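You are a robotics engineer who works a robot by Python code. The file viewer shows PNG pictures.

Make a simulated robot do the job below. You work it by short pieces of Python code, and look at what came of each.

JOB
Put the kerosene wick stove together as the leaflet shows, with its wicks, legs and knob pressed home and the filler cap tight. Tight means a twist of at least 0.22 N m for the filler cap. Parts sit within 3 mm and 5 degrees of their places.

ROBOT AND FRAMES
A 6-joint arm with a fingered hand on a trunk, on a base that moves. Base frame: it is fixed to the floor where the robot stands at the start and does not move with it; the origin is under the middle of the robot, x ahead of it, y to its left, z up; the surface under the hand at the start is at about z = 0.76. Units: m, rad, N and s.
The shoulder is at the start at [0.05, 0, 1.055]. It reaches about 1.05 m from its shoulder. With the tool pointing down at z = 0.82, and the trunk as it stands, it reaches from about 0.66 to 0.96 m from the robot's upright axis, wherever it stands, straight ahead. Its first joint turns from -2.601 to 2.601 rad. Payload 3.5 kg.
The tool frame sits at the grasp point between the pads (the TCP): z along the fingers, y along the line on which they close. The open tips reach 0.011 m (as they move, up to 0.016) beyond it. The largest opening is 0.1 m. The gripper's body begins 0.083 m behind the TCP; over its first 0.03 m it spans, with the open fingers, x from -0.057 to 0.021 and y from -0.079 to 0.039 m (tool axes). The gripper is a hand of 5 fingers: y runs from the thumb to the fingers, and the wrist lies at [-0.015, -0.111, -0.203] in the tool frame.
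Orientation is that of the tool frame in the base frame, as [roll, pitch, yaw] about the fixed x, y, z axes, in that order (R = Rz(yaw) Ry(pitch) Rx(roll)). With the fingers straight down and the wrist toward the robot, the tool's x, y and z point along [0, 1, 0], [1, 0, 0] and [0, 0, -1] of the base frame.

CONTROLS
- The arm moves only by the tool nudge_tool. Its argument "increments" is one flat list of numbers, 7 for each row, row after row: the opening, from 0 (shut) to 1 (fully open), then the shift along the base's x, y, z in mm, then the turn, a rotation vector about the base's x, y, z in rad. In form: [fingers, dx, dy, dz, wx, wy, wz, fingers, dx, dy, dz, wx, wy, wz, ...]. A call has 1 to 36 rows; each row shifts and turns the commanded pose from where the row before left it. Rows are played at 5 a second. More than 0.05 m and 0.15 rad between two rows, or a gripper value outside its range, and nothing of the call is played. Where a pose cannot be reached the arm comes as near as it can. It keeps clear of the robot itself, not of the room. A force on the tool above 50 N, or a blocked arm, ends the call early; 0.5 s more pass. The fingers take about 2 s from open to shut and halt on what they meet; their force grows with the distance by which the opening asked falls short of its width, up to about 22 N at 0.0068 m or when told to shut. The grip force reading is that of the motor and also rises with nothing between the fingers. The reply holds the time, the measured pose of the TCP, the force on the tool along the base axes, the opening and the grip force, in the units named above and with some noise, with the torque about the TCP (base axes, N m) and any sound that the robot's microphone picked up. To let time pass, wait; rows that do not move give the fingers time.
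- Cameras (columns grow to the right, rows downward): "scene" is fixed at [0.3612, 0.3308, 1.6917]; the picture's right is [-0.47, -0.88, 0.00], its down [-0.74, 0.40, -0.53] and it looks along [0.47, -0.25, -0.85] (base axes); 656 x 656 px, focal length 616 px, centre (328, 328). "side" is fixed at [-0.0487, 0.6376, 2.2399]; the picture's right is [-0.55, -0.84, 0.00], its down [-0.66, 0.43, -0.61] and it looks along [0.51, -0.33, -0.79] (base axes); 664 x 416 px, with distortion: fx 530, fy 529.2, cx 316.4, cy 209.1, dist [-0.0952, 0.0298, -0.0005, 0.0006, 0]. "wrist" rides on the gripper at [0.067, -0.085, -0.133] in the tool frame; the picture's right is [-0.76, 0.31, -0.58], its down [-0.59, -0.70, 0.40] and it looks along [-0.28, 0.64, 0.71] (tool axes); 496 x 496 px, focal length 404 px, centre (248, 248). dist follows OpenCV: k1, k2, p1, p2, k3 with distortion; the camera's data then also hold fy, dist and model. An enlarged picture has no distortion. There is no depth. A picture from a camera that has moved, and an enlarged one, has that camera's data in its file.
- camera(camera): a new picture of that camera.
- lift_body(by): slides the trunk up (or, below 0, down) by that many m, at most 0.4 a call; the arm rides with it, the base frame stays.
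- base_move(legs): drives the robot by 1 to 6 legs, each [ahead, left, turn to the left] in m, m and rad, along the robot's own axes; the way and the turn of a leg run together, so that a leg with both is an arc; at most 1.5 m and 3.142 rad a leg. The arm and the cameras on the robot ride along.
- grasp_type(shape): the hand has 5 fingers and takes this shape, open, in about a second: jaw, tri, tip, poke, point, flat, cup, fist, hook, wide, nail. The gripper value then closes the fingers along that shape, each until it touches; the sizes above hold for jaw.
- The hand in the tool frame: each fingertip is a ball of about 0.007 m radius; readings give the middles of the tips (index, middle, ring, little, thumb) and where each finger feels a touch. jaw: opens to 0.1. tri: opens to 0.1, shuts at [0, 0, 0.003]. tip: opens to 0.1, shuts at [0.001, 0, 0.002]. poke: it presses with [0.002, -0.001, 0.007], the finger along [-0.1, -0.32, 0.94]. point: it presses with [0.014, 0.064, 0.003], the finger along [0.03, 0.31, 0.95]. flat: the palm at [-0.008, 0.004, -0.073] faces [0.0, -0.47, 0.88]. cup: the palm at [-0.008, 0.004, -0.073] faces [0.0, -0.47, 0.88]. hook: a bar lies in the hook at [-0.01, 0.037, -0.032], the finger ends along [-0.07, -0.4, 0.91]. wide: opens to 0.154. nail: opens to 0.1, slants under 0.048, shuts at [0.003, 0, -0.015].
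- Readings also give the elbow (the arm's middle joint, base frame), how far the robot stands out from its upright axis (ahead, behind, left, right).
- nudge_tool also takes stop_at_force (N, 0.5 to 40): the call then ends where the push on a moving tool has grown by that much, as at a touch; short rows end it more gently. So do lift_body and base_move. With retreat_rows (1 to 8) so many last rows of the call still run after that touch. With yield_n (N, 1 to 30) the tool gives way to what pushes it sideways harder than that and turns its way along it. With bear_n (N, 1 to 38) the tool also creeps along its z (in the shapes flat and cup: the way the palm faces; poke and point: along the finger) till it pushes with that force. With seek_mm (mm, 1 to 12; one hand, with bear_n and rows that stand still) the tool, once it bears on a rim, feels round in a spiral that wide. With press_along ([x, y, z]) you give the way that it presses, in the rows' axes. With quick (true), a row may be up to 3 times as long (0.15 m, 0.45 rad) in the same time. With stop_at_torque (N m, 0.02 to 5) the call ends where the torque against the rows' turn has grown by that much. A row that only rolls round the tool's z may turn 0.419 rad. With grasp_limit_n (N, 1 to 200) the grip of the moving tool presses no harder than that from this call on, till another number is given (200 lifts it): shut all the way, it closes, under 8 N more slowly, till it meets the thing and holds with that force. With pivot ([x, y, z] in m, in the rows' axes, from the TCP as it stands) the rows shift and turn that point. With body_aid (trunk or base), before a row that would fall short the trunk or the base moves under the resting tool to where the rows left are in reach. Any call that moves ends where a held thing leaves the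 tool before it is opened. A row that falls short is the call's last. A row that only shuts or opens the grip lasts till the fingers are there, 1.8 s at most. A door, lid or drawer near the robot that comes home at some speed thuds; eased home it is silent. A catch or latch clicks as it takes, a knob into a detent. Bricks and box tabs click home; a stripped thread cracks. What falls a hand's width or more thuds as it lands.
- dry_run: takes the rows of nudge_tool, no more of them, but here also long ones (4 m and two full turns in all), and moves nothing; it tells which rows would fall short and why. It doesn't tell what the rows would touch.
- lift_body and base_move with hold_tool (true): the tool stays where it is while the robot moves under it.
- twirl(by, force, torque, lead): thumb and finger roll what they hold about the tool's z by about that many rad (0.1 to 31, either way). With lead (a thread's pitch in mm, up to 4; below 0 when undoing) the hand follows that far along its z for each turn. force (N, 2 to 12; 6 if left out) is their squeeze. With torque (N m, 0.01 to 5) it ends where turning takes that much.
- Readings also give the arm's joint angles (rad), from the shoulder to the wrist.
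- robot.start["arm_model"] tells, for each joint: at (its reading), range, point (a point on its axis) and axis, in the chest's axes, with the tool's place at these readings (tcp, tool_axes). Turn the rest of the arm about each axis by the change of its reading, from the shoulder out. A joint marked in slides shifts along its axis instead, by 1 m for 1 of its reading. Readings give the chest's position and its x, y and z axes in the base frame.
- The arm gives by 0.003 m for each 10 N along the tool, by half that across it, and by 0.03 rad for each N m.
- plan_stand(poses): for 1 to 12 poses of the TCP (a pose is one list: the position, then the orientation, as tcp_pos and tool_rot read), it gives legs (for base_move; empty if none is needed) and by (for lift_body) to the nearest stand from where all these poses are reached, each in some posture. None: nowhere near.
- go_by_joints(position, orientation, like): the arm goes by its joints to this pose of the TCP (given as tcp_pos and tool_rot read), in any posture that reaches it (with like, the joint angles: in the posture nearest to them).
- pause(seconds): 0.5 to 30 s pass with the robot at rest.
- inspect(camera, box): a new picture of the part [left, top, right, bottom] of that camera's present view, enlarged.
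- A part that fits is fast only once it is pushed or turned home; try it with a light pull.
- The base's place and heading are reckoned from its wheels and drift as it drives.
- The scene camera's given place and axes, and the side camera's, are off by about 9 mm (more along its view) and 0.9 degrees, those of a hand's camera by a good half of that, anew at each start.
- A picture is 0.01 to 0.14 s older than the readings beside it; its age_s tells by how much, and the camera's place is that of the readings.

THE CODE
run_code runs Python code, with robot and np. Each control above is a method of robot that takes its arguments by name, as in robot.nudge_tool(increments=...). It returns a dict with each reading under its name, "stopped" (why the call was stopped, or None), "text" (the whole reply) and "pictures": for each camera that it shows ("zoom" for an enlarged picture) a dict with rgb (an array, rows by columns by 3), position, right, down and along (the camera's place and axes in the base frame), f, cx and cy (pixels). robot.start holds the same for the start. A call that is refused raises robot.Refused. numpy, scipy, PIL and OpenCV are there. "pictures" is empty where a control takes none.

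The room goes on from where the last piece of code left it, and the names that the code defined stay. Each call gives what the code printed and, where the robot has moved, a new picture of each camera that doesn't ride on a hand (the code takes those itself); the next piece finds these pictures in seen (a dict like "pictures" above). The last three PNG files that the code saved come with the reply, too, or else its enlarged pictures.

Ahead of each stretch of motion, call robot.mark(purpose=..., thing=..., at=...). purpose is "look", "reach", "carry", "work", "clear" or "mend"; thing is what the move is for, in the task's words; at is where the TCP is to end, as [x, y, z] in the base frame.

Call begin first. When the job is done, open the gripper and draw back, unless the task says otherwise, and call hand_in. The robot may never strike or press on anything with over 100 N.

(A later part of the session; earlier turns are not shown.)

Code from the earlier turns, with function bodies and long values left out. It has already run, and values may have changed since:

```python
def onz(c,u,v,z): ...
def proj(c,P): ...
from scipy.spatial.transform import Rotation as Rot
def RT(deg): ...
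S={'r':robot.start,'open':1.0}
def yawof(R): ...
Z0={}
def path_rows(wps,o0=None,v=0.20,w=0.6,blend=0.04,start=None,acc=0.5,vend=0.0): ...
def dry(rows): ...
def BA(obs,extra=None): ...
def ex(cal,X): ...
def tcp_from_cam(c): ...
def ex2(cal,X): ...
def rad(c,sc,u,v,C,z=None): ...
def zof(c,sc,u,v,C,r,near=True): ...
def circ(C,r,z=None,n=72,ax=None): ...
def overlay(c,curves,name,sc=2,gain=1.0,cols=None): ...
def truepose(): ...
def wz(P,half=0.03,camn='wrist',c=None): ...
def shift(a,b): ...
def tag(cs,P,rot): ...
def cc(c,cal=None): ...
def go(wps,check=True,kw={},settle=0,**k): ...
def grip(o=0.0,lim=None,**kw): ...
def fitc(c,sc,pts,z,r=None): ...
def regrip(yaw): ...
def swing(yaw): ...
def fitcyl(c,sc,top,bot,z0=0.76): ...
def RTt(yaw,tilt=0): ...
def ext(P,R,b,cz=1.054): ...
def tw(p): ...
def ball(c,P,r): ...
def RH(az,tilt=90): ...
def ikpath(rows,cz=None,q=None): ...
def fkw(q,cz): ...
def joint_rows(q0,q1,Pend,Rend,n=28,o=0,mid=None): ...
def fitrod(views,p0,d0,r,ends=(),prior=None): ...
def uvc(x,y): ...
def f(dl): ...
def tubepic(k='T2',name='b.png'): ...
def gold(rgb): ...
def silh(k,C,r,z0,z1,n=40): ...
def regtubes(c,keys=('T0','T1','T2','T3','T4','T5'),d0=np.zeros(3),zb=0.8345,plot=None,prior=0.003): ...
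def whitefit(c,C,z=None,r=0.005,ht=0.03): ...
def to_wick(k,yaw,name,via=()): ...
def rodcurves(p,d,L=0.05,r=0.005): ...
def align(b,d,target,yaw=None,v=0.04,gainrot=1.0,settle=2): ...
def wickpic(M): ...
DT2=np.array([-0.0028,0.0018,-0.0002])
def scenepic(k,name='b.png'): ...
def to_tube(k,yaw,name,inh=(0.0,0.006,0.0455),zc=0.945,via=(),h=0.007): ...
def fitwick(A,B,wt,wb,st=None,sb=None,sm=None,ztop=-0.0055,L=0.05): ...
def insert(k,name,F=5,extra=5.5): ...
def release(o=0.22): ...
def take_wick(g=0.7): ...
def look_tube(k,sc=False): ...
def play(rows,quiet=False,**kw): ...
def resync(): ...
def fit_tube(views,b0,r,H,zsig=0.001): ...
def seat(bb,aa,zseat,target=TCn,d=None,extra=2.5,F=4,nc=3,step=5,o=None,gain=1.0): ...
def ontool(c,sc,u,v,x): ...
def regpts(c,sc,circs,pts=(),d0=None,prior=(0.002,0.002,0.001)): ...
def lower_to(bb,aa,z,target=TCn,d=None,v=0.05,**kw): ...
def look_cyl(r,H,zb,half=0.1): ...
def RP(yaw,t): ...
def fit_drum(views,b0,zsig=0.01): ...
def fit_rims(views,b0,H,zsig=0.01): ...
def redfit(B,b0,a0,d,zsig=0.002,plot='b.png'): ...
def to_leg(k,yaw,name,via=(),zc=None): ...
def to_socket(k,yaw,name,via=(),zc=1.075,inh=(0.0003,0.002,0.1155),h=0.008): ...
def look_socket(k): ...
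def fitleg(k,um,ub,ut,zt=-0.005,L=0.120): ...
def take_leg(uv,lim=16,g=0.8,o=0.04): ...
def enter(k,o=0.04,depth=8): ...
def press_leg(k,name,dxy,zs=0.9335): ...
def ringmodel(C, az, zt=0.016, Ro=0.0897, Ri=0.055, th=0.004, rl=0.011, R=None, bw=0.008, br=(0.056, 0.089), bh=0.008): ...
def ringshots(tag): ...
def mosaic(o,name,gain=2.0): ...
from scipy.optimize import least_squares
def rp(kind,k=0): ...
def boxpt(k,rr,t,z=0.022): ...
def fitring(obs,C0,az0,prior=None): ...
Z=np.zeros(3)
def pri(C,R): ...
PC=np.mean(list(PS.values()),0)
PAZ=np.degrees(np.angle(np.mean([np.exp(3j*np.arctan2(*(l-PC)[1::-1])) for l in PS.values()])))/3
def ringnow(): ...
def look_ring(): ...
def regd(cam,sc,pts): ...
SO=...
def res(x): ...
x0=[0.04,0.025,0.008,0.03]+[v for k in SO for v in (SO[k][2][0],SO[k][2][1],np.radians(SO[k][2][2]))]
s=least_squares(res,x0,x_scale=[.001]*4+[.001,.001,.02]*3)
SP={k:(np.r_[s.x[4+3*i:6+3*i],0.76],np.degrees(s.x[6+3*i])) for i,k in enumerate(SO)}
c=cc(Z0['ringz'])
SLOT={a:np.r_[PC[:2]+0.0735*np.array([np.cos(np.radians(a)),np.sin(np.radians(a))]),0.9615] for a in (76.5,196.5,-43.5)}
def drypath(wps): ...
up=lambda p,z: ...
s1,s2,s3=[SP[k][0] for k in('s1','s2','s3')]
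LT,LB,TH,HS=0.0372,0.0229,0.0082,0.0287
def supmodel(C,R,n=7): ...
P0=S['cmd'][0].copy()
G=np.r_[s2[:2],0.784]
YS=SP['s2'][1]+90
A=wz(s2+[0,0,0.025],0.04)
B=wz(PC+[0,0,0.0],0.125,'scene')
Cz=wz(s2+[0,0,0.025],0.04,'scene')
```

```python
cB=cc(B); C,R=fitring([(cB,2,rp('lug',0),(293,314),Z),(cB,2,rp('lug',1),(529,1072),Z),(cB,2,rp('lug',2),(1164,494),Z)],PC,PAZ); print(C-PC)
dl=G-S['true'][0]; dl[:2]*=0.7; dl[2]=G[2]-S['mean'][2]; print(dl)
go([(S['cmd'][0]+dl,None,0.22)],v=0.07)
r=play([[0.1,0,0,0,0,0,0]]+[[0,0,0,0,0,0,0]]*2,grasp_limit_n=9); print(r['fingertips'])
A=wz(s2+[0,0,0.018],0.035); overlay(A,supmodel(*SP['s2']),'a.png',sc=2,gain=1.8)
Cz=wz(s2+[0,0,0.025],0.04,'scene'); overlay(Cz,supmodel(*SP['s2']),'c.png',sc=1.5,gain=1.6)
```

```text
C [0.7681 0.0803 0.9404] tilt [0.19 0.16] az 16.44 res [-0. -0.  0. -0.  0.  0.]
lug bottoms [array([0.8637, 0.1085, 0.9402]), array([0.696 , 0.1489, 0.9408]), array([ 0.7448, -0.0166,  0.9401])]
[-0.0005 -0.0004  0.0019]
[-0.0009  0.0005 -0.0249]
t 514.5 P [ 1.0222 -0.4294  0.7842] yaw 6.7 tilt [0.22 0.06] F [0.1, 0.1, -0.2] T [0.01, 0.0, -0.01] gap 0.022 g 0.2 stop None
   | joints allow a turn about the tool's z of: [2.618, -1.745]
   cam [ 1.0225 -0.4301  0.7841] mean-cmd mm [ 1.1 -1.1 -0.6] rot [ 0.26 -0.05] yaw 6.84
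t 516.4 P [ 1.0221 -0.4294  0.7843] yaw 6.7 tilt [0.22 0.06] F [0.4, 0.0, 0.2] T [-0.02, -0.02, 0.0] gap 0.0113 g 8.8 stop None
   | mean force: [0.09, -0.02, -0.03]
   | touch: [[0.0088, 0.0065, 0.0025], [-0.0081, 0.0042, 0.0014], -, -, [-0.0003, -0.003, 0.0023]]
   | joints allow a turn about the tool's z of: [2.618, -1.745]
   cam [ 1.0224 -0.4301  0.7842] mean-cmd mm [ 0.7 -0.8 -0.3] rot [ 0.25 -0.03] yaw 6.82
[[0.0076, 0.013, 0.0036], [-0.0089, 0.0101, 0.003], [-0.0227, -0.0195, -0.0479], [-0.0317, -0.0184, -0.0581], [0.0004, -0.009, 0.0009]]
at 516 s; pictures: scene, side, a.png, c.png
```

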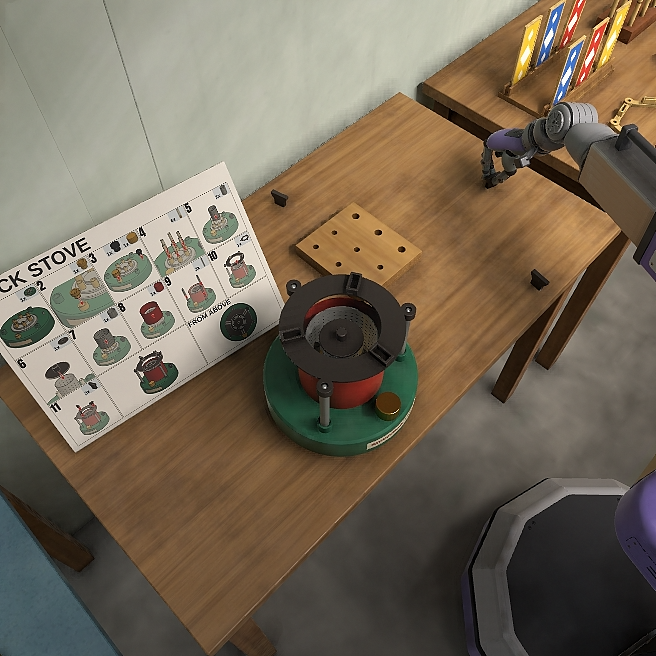

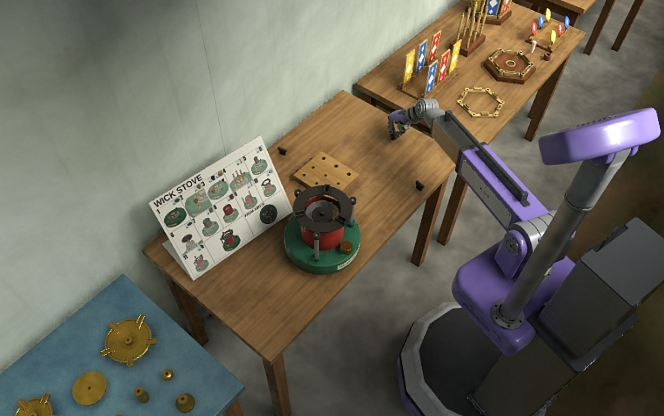

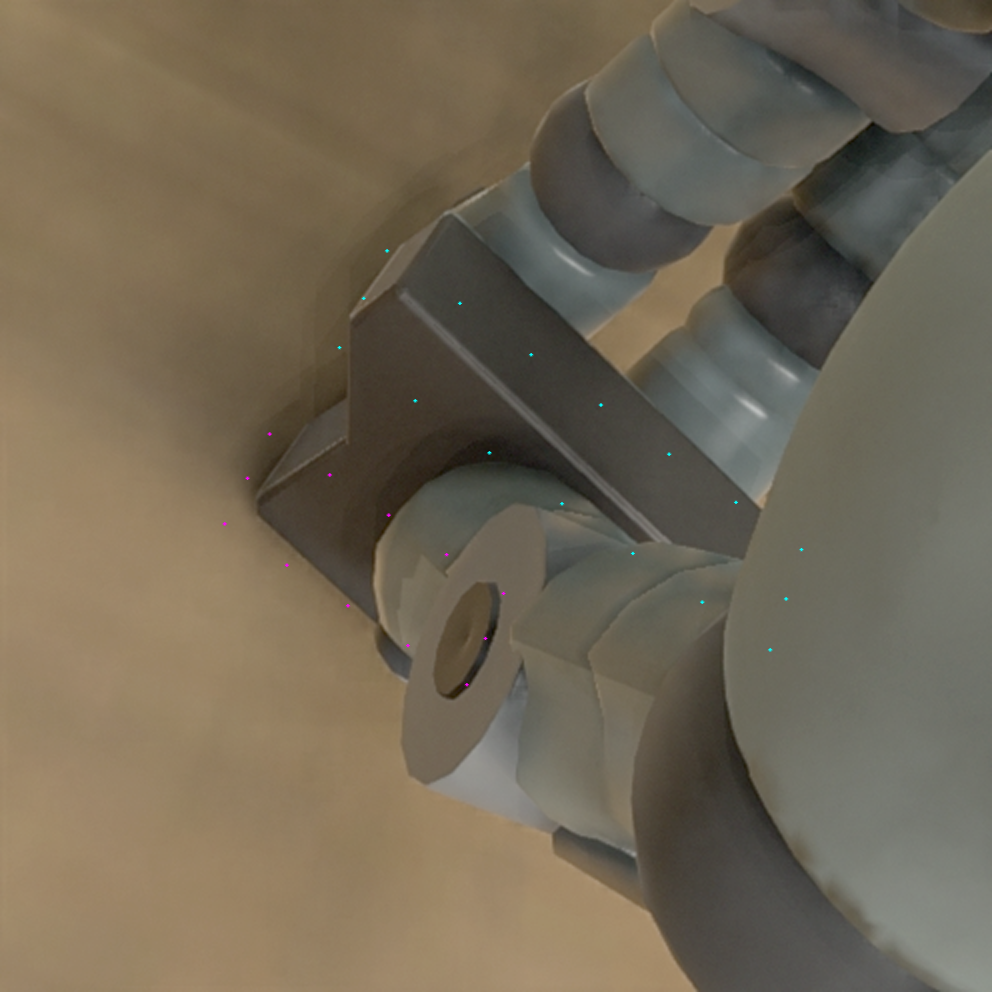

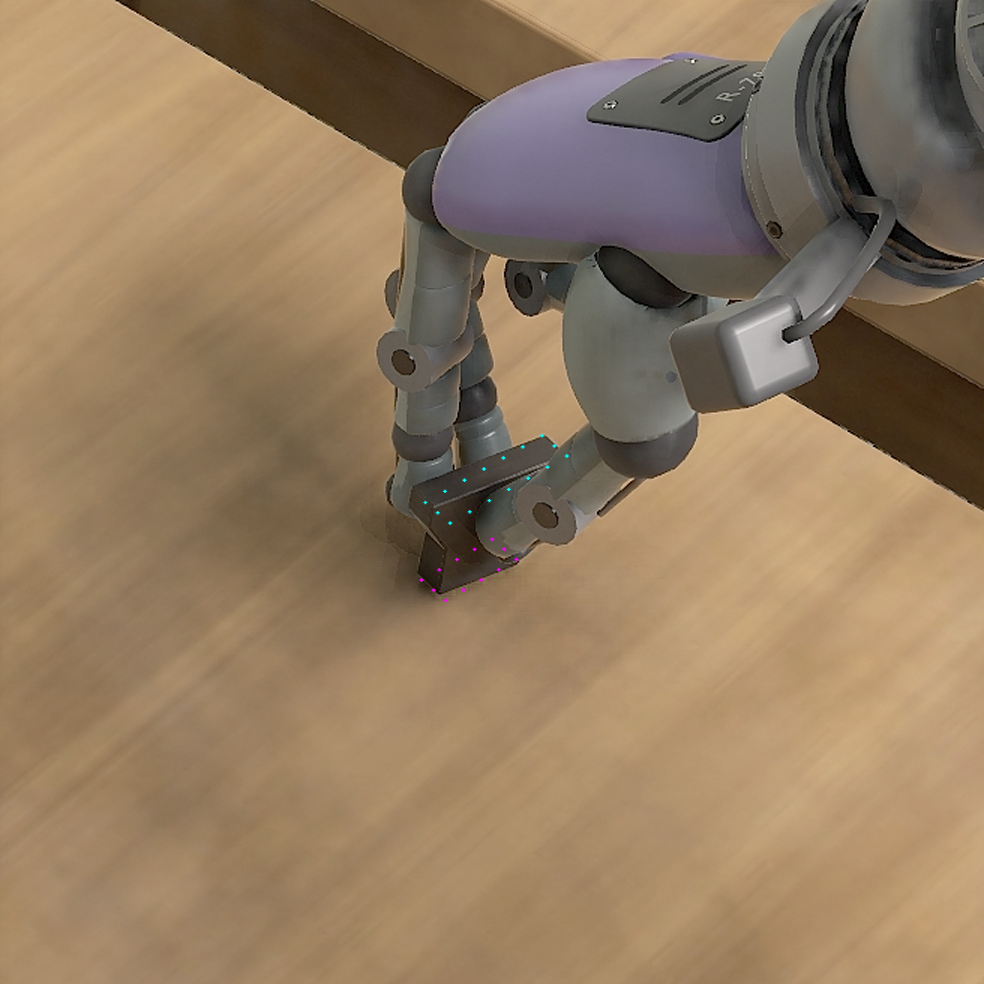

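```python
def spt(sx,sy,lev):
    L,z={'t':(LT-0.0006,HS-0.0002),'s':(LT-0.0004,HS-0.0055),'n':(LB,0.0128),'b':(LB-0.0004,0.0002)}[lev]
    return np.array([sx*L/2,sy*(TH-0.0004)/2,z])
def fitsup(obs,C0,R0,wp=0.05,lines=(),wz_=0.0):
    def pose_(x): return x[:3],Rot.from_rotvec(x[3:]).as_matrix()@R0
    def res(x):
        C,R=pose_(x); out=[]
        for cam,sc,p,uv,d in obs:
            P=C+R@p+d; dist=(P-cam['position'])@cam['along']
            out+=list((proj(cam,P)-np.array(uv)/sc)*dist/cam['f']*1000)
        for cam,sc,p,q,uv,d in lines:
            a,b=proj(cam,C+R@p+d),proj(cam,C+R@q+d); t=(b-a)/np.linalg.norm(b-a); w=np.array(uv)/sc-a
            out.append((t[0]*w[1]-t[1]*w[0])*((C-cam['position'])@cam['along'])/cam['f']*1000)
        g=np.array([0,0,0.021]); e=(C+R@g-C0-R0@g)*1000
        return out+list(e*np.array([wp,wp,wp+wz_]))+list(np.degrees(x[3:])*0.01)
    s=least_squares(res,np.r_[C0,0,0,0],x_scale=[.001]*3+[.02]*3); C,R=pose_(s.x)
    yaw=np.degrees(np.arctan2(R[1,0],R[0,0])); print('C',C,'axis %.1f'%yaw,'up',R[:,2].round(3),'res',np.round(s.fun[:-6],2)); return C,R
cA,cC=cc(A),cc(Cz); R0=Rot.from_euler('z',SP['s2'][1]+180,degrees=True).as_matrix()   # +x = tool +x side ; +y = toward the thumb
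dW=np.array([0.0003,-0.0003,0])
obs=[(cA,2,spt(1,-1,'t'),(452,214),dW),(cA,2,spt(1,1,'t'),(402,293),dW),(cA,2,spt(1,1,'b'),(258,503),dW),(cA,2,spt(1,1,'s'),(351,320),dW),(cA,2,spt(1,1,'n'),(348,441),dW),
     (cC,1.5,spt(1,-1,'t'),(413,487),Z),(cC,1.5,spt(1,1,'t'),(434,506),Z),(cC,1.5,spt(1,1,'b'),(441,594),Z),(cC,1.5,spt(-1,1,'b'),(516,562),Z)]
lines=[(cA,2,spt(1,-1,'t'),spt(-1,-1,'t'),(755,508),dW),(cA,2,spt(1,1,'t'),spt(-1,1,'t'),(655,537),dW),(cA,2,spt(1,1,'b'),spt(-1,1,'b'),(375,618),dW)]
C,R=fitsup(obs,s2,R0,lines=lines)
overlay(A,supmodel(C+dW,R),'a.png',sc=2,gain=1.8); overlay(Cz,supmodel(C,R),'c.png',sc=1.5,gain=1.6)
Pt,Rt=S['true']; HC,HR_=Rt.T@(C+dW-Pt),Rt.T@R; print(HC,HR_)
```

```text
C [ 1.0232 -0.4305  0.7581] axis 87.9 up [ 0.107 -0.014  0.994] res [-0.22  0.33 -0.06 -0.19 -0.23 -0.06  0.35 -0.02 -0.17  0.    0.23  0.18  0.03  0.06 -0.34 -0.09  0.44  0.21 -0.17  0.44  0.42]
[-0.0009  0.0011  0.0261] [[ 0.988   0.153  -0.0222]
 [ 0.1545 -0.9823  0.1055]
 [-0.0056 -0.1077 -0.9942]]
at 516 s; pictures: a.png, c.png
```

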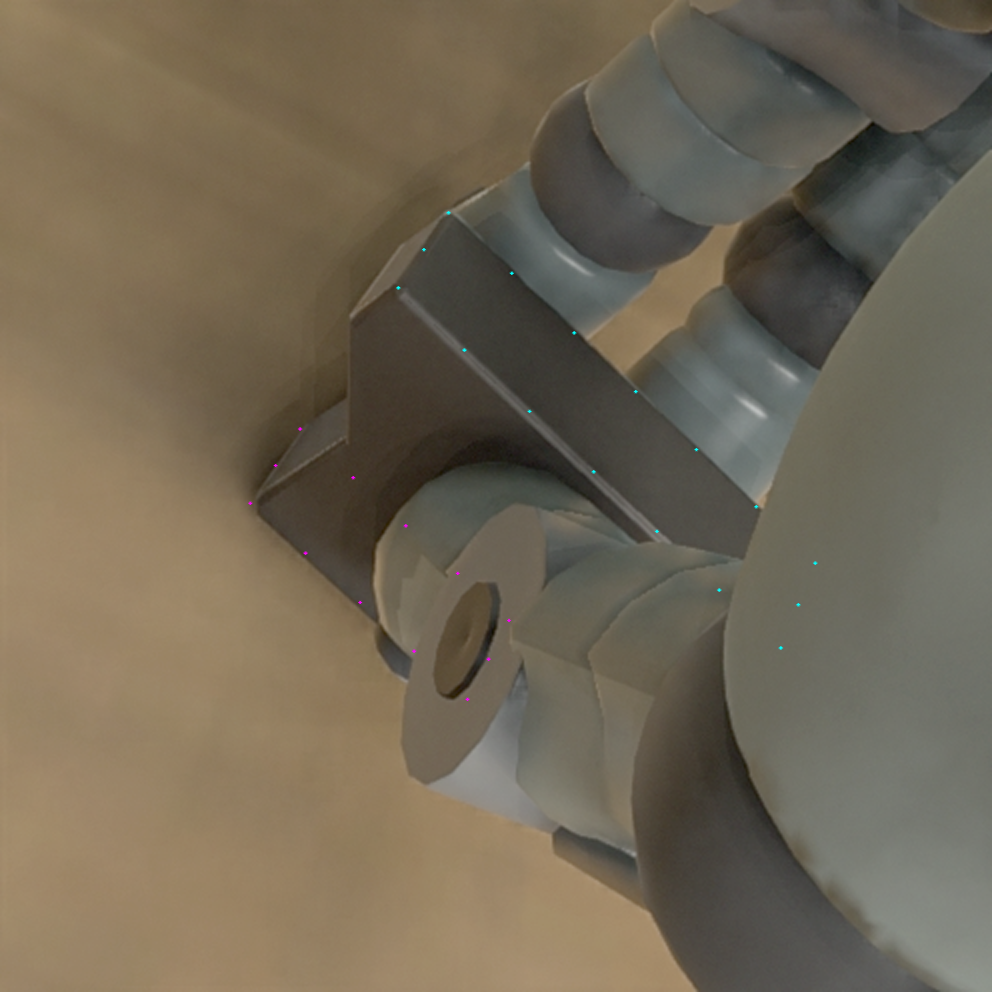

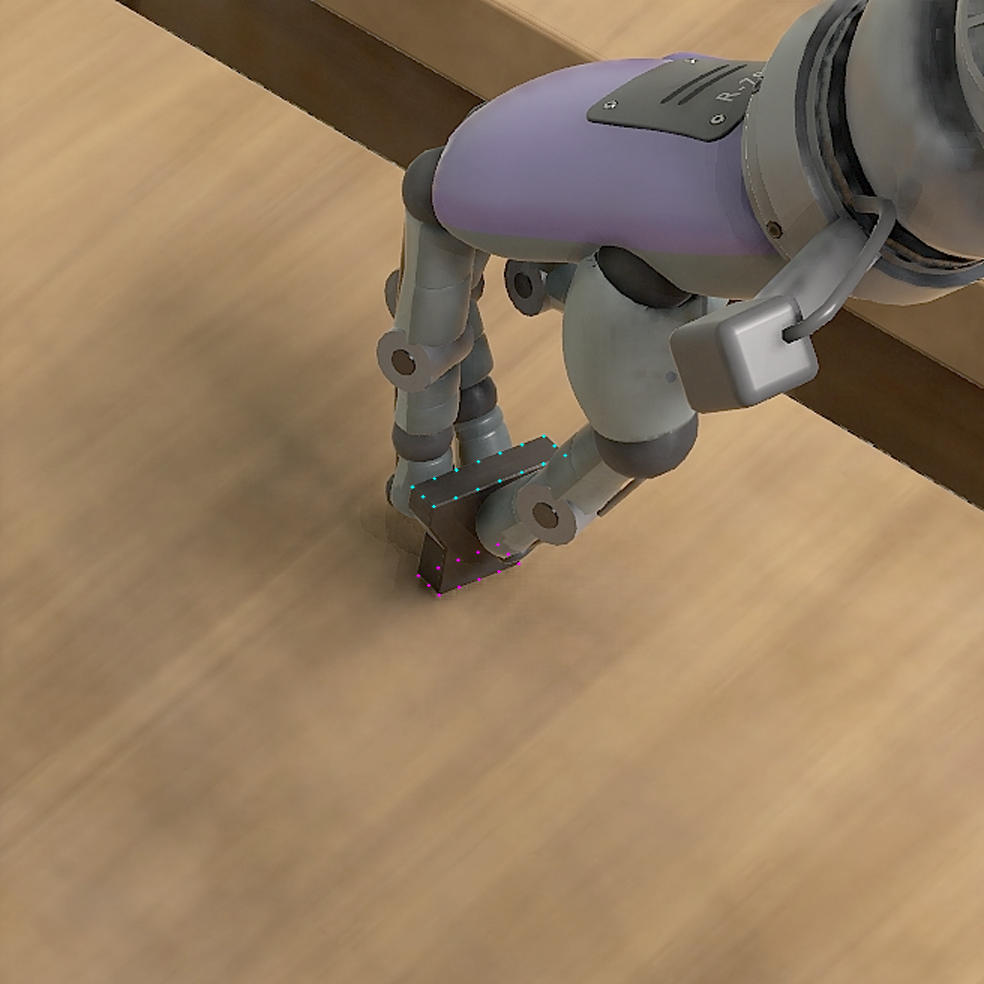

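```python
C,R=fitsup(obs,np.r_[s2[:2],0.7604],R0,lines=lines,wz_=2.0); HC,HR_=Rt.T@(C+dW-Pt),Rt.T@R; print(HC)
RC2=np.array([0.7683,0.0804,0.9398]); ZB=RC2[2]+0.022
SLOT={a:np.r_[RC2[:2]+0.0735*np.array([np.cos(np.radians(a)),np.sin(np.radians(a))]),ZB] for a in (76.5,196.5,-43.5)}
SL,SW=0.0245,0.0096
def slotmodel(M,ax):
    Rz=Rot.from_euler('z',ax,degrees=True).as_matrix(); p=[]
    for s in(-1,1):
        p+=[[t*SL/2,s*SW/2,0] for t in np.linspace(-1,1,7)]+[[s*SL/2,0,0]]
    return M+np.array(p)@Rz.T
def supnow():
    Pt,Rt=S['true']; return Pt+Rt@HC,Rt@HR_
def look_slot(a,ax):
    M=SLOT[a]; Cn,Rn=supnow()
    A=wz(M+[0,0,0.012],0.035); overlay(A,supmodel(Cn,Rn)+[slotmodel(M+DT2,ax)],'a.png',sc=2,gain=2.0)
    B=wz(M+[0,0,0.015],0.035,'scene'); overlay(B,supmodel(Cn-DT2,Rn)+[slotmodel(M,ax)],'b.png',sc=1.5,gain=2.0); return A,B
def to_slot(a,ax,name,via=(),h=0.006,lift=0.06):
    Rw=Rot.from_euler('z',ax,degrees=True).as_matrix()@HR_.T; T=SLOT[a]+DT2+[0,0,h]-Rw@HC; S['R']=Rw; print(T,yawof(Rw))
    robot.mark(purpose='carry',thing=name,at=[float(T[0]),float(T[1]),float(T[2]-h-0.008)])
    P0=S['cmd'][0].copy()
    r=go([(P0+[0,0,lift],None,None),*via,(T+[0,0,0.04],Rw,None),(T,Rw,None)],v=0.2,acc=0.35,settle=2,blend=0.04); print([r['fingertips'][i] for i in(0,1,4)])
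    return look_slot(a,ax)
DT2=np.array([0.0,0.0015,0.0])
A,B=to_slot(-43.5,136.5,'first pan support',via=[(np.array([0.90,-0.14,1.02]),RT(40),None)])
```

```text
C [ 1.0221 -0.4296  0.7602] axis 87.8 up [ 0.094 -0.012  0.995] res [-0.44 -0.07 -0.41 -0.47 -0.55 -0.33 -0.02 -0.31 -0.49 -0.23  0.81 -0.19  0.59 -0.21  0.05 -0.52  0.91 -0.22 -0.07  0.35  0.37]
[0.0002 0.     0.024 ]
[0.8201 0.0296 0.9917] -117.84602428497581
DRY: would fall short: row 17, 18, 19, 20, 21, 22, 23, 24, 25, 26, 27, 28, 29 (row 17: joint 4 at its end (1 is at the shoulder); short by 0.013 m and 0.122 rad; another posture of the arm reaches the last pose; with body_aid the robot looks for a place from which the rows are in reach)
Traceback (most recent call last):
  File "code208", line 23, in <module>
    A,B=to_slot(-43.5,136.5,'first pan support',via=[(np.array([0.90,-0.14,1.02]),RT(40),None)])
        ~~~~~~~^^^^^^^^^^^^^^^^^^^^^^^^^^^^^^^^^^^^^^^^^^^^^^^^^^^^^^^^^^^^^^^^^^^^^^^^^^^^^^^^^
  File "code208", line 20, in to_slot
    r=go([(P0+[0,0,lift],None,None),*via,(T+[0,0,0.04],Rw,None),(T,Rw,None)],v=0.2,acc=0.35,settle=2,blend=0.04); print([r['fingertips'][i] for i in(0,1,4)])
  File "code22", line 8, in go
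    if not t.startswith('every row'): print('DRY:',t); raise RuntimeError(t)
                                                       ^^^^^^^^^^^^^^^^^^^^^
RuntimeError: would fall short: row 17, 18, 19, 20, 21, 22, 23, 24, 25, 26, 27, 28, 29 (row 17: joint 4 at its end (1 is at the shoulder); short by 0.013 m and 0.122 rad; another posture of the arm reaches the last pose; with body_aid the robot looks for a place from which the rows are in reach)
at 516 s; pictures: scene, side
```

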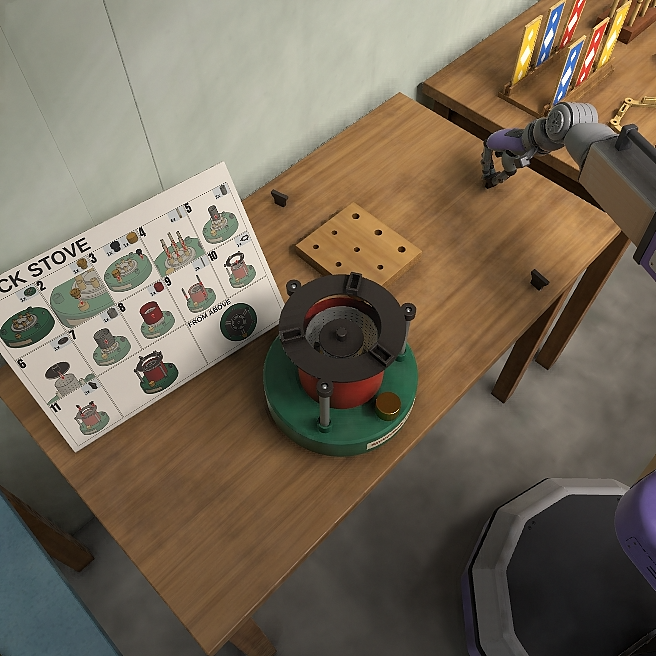

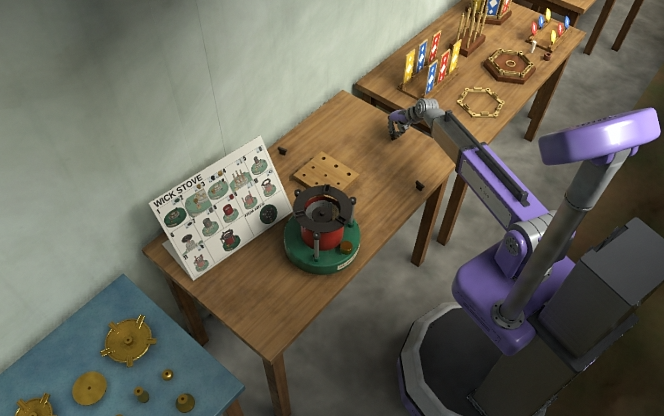

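```python
Rw=S['R']; print(Rw, RT(55), Rt, HR_, S['cmd'])
```

```text
[[-0.824   0.5625  0.0683]
 [ 0.5663  0.8215  0.0659]
 [-0.019   0.0929 -0.9955]] [[-0.8791 -0.4767  0.    ]
 [ 0.4767 -0.8791  0.    ]
 [ 0.      0.      1.    ]] [[-0.1187  0.9929  0.0005]
 [ 0.9929  0.1187  0.0044]
 [ 0.0043  0.0011 -1.    ]] [[ 0.9875  0.1564 -0.019 ]
 [ 0.1575 -0.9831  0.0929]
 [-0.0042 -0.0948 -0.9955]] (array([ 1.0216, -0.429 ,  0.7846]), array([[-0.1137,  0.9935,  0.    ],
       [ 0.9935,  0.1137, -0.    ],
       [ 0.    , -0.    , -1.    ]]))
at 516 s; pictures: none, as the robot has not moved
```

```python
R0=np.array([[0.,1,0],[1,0,0],[0,0,-1]]); print(RT(55),yawof(Rw))
import types,builtins
g=globals()
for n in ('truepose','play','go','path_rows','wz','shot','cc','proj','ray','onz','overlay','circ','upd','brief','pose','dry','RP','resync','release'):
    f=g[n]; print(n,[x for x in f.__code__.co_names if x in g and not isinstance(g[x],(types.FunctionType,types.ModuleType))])
T=SLOT[-43.5]+DT2+[0,0,0.006]-Rw@HC; P0=S['cmd'][0].copy()
print(dry(path_rows([(P0+[0,0,0.06],None,None),(np.array([0.90,-0.14,1.02]),RT(40),None),(T+[0,0,0.04],Rw,None),(T,Rw,None)],start=S['cmd'])))
```

```text
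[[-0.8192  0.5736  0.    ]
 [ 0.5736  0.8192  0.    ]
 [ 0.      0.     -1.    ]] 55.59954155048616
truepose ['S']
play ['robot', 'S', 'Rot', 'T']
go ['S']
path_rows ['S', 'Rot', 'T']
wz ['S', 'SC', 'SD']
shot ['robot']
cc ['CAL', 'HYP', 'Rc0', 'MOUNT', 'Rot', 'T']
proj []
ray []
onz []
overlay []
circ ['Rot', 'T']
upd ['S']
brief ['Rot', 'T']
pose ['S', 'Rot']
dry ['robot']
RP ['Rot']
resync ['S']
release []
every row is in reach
at 516 s; pictures: scene, side
```

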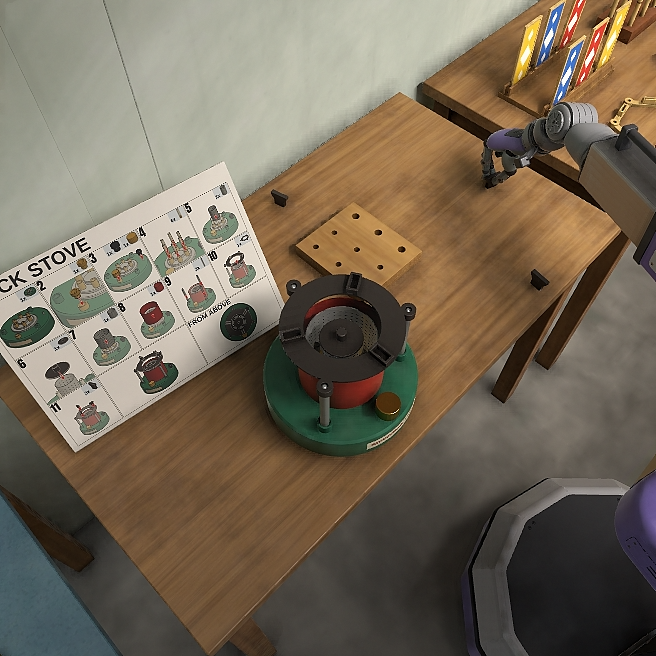

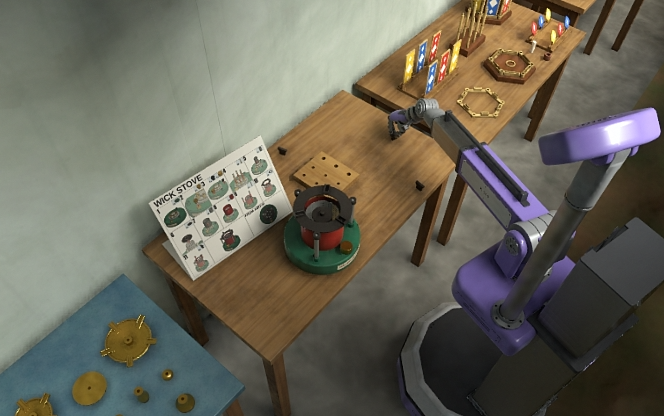

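```python
A,B=to_slot(-43.5,136.5,'first pan support',via=[(np.array([0.90,-0.14,1.02]),RT(40),None)])
```

```text
[0.8201 0.0296 0.9917] 55.59954155048616
t 521.0 P [0.8218 0.0314 0.9918] yaw 55.6 tilt [ 3.67 -3.83] F [-0.1, -0.6, -0.1] T [0.02, -0.02, 0.02] gap 0.0104 g 8.9 stop None
   | mean force: [-0.13, -0.06, -0.69]
   | touch: [[0.0092, 0.0064, 0.0028], [-0.0083, 0.0041, 0.0026], -, -, [0.0003, -0.0041, 0.002]]
   | joints allow a turn about the tool's z of: [2.269, -0.698]
   cam [0.8201 0.0312 0.9928] mean-cmd mm [0.8 1.7 0.6] rot [ 3.65 -3.92] yaw 55.61
[[0.008, 0.012, 0.003], [-0.0094, 0.0094, 0.0028], [0.001, -0.0092, 0.0015]]
at 521 s; pictures: scene, side, a.png, b.png
```

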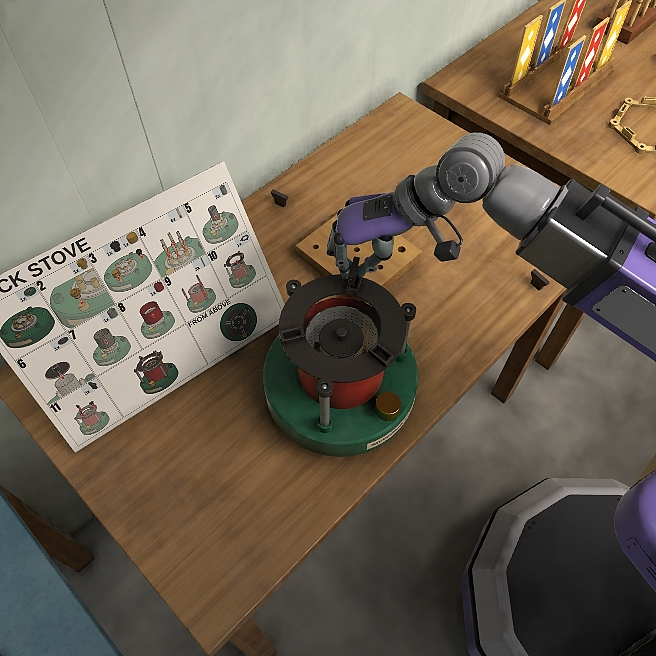

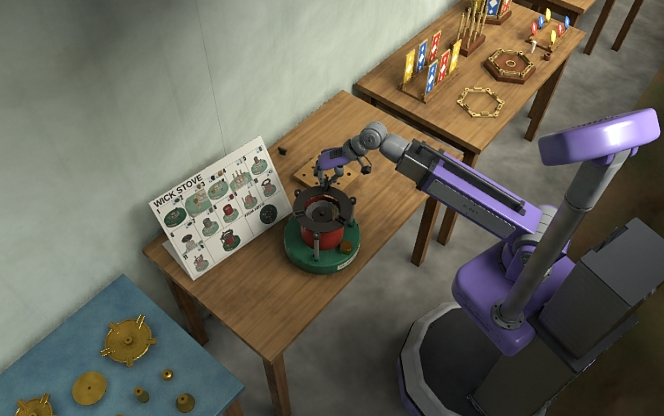

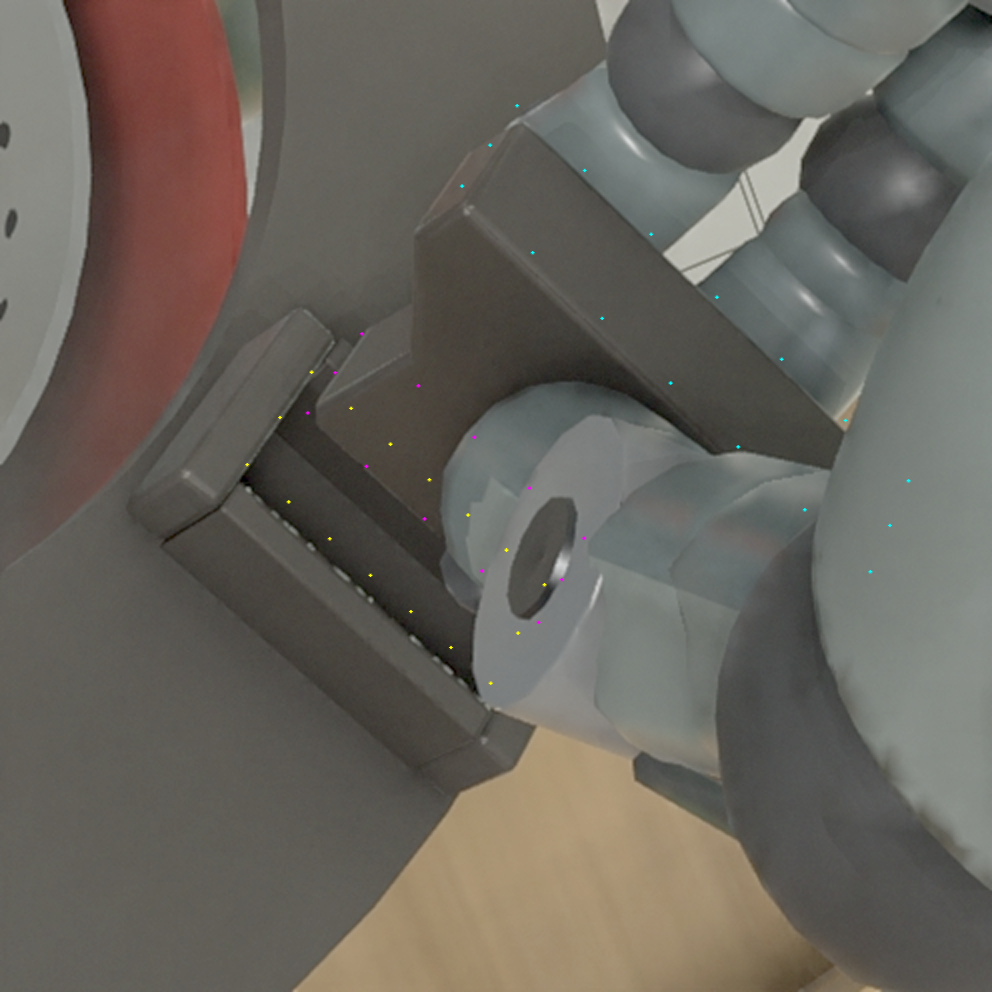

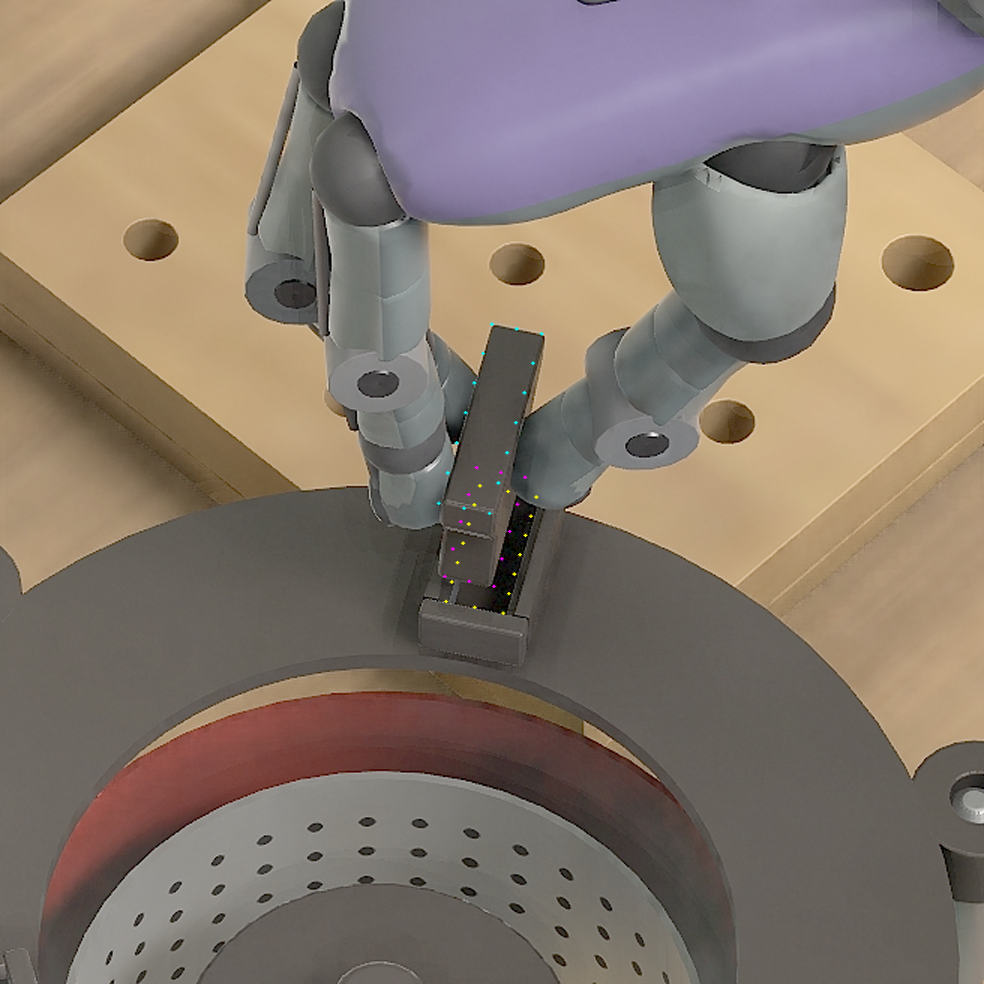

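```python
def RZ(d): return Rot.from_euler('z',d,degrees=True).as_matrix()
def slp(a,ax,sx,sy): return SLOT[a]+RZ(ax)@np.array([sx*SL/2,sy*SW/2,0])
def report(a,ax,C,R):
    Q=RZ(ax); e=Q.T@(C-SLOT[a])*1000; rv=np.degrees(Rot.from_matrix(Q.T@R).as_rotvec())
    print('foot-slot (along,across,up) mm',e.round(2),'rot (roll,pitch,yaw)',rv.round(1)); S['fit']=(C,R)
a,ax=-43.5,136.5; cA,cB=cc(A),cc(B)
dA=regd(cA,2,[(slp(a,ax,1,1),(240,484)),(slp(a,ax,-1,1),(487,706)),(slp(a,ax,1,-1),(322,365))])
dB=regd(cB,1.5,[(slp(a,ax,1,-1),(452,602)),(slp(a,ax,1,1),(510,615))])
obs=[(cA,2,spt(1,-1,'t'),(521,121),dA),(cA,2,spt(1,1,'t'),(468,211),dA),(cA,2,spt(1,1,'b'),(318,413),dA),(cA,2,spt(1,1,'s'),(416,240),dA),(cA,2,spt(1,1,'n'),(411,355),dA),
     (cB,1.5,spt(-1,-1,'t'),(493,326),dB),(cB,1.5,spt(-1,1,'t'),(544,336),dB),(cB,1.5,spt(1,-1,'t'),(444,502),dB),(cB,1.5,spt(1,1,'t'),(494,511),dB),(cB,1.5,spt(1,-1,'b'),(440,575),dB),(cB,1.5,spt(1,1,'b'),(491,585),dB)]
lines=[(cA,2,spt(1,-1,'t'),spt(-1,-1,'t'),(843,432),dA),(cA,2,spt(1,1,'t'),spt(-1,1,'t'),(712,446),dA),(cA,2,spt(1,1,'b'),spt(-1,1,'b'),(440,540),dA)]
Cn,Rn=supnow(); C,R=fitsup(obs,Cn-dA,Rn,lines=lines); report(a,ax,C,R); print(Cn-dA)
overlay(A,supmodel(C+dA,R)+[slotmodel(SLOT[a]+dA,ax)],'a.png',sc=2,gain=2.0); overlay(B,supmodel(C+dB,R)+[slotmodel(SLOT[a]+dB,ax)],'b.png',sc=1.5,gain=2.0)
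```

```text
reg [-0.5348  0.487   0.4962] [ 0.44 -0.54  0.3  -0.73 -0.82  1.33  0.25]
reg [-0.7177 -0.7699  0.0043] [ 0.06  0.11 -0.06 -0.11  0.  ]
C [0.8229 0.0323 0.9679] axis 137.0 up [-0.016 -0.034  0.999] res [ 0.12  0.5   0.05 -0.16  0.06  0.15  0.38 -0.24  0.1   0.22  0.34  0.33 -0.26  0.34  0.17  0.09 -0.11  0.32  0.57  0.07 -0.12  0.11 -0.26  0.38
  0.79]
foot-slot (along,across,up) mm [ 0.76 -2.73  6.14] rot (roll,pitch,yaw) [-2.1 -0.7  0.5]
[0.8221 0.0323 0.9684]
at 521 s; pictures: a.png, b.png
```

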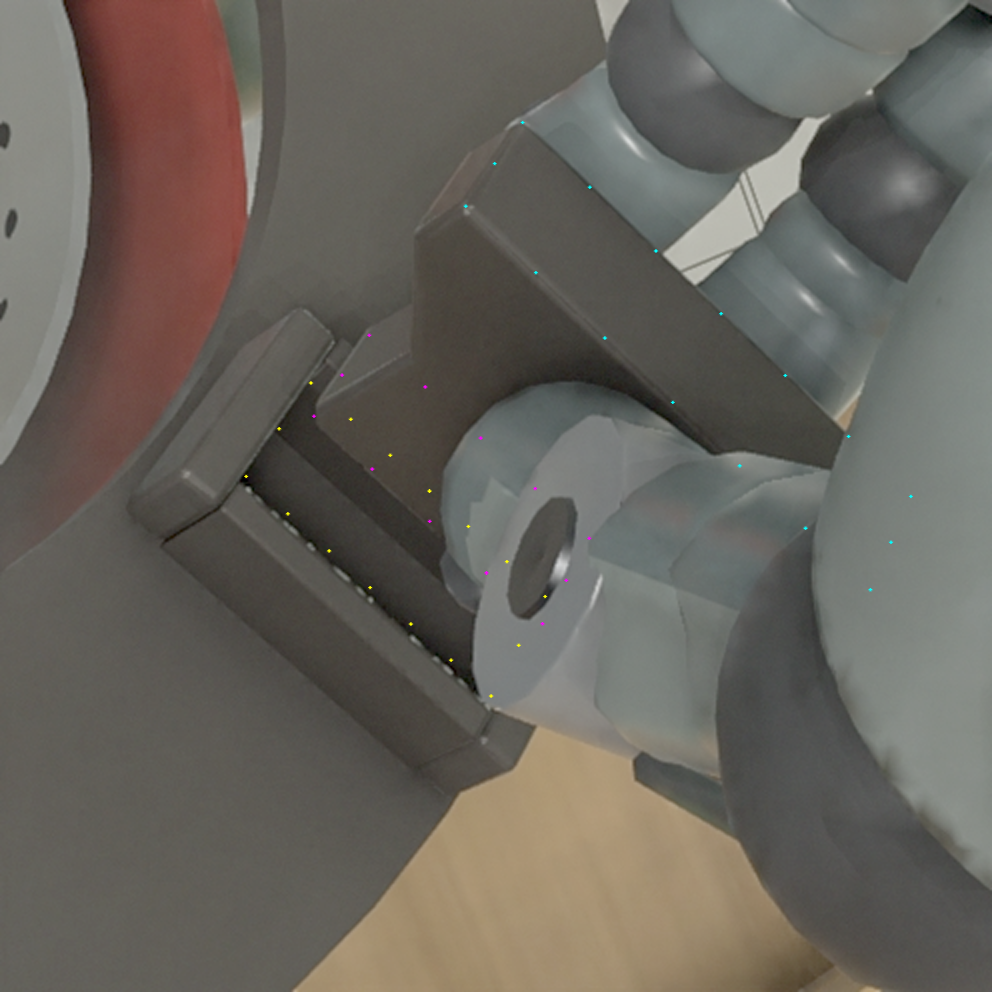

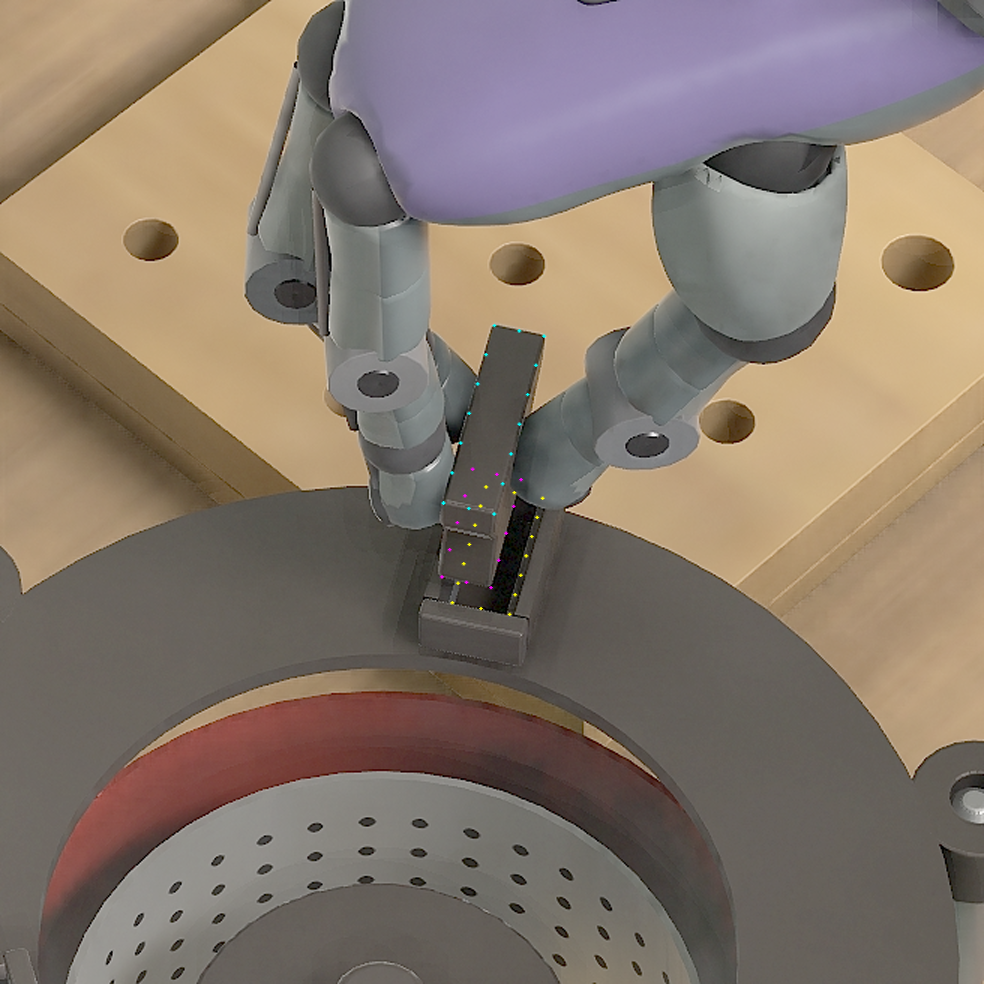

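```python
def into_slot(a,ax,depth=0.0085,F=2.5,g=0.9,bias=(0,0),o=0.0):
    C,R=S['fit']; Q=RZ(ax); dR=Q@R.T; Pt,Rt=S['true']; rv=Rot.from_matrix(dR).as_rotvec()
    foot=Rt@HC; dp=(SLOT[a]+Q@np.r_[bias,0]/1000-C)*np.array([g,g,1])-(dR@foot-foot); h=-dp[2]*1000
    d1=max(h-3,0); n=int(np.ceil((h-d1+depth*1000)/2)); dz=(h-d1+depth*1000)/n
    rows=[[o,dp[0]*500,dp[1]*500,-d1/2,*(rv/2)]]*2+[[o,0,0,-dz,0,0,0]]*n
    z0=S['mean'][2]; r=play(rows,stop_at_force=F); print('down %.1f of %.1f + slot'%((z0-S['mean'][2])*1000,h)); return r
Pt,Rt=S['true']; HC,HR_=Rt.T@(C+dA-Pt),Rt.T@R
r=into_slot(a,ax); A,B=look_slot(a,ax)
```

```text
t 523.4 P [0.8192 0.0292 0.9783] yaw 55.1 tilt [ 1.67 -2.77] F [0.6, 0.2, 0.2] T [0.0, -0.01, -0.03] gap 0.0104 g 9.3 stop stopped in row 8: the force on the tool changed by as much as was asked; the commanded pose now lies on the row's line, as far along as the tool got
   | touch: [[0.008, 0.0072, 0.0029], [-0.0079, 0.0041, 0.0037], -, -, [-0.0011, -0.004, 0.0022]]
   | joints allow a turn about the tool's z of: [2.269, -0.698]
   | stopped in row 8: the force on the tool changed by as much as was asked; the commanded pose now lies on the row's line, as far along as the tool got
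   cam [0.8204 0.0288 0.9796] mean-cmd mm [0.3 0.3 1.6] rot [ 1.66 -2.81] yaw 54.99
down 13.3 of 6.1 + slot
at 523 s; pictures: scene, side, a.png, b.png
```

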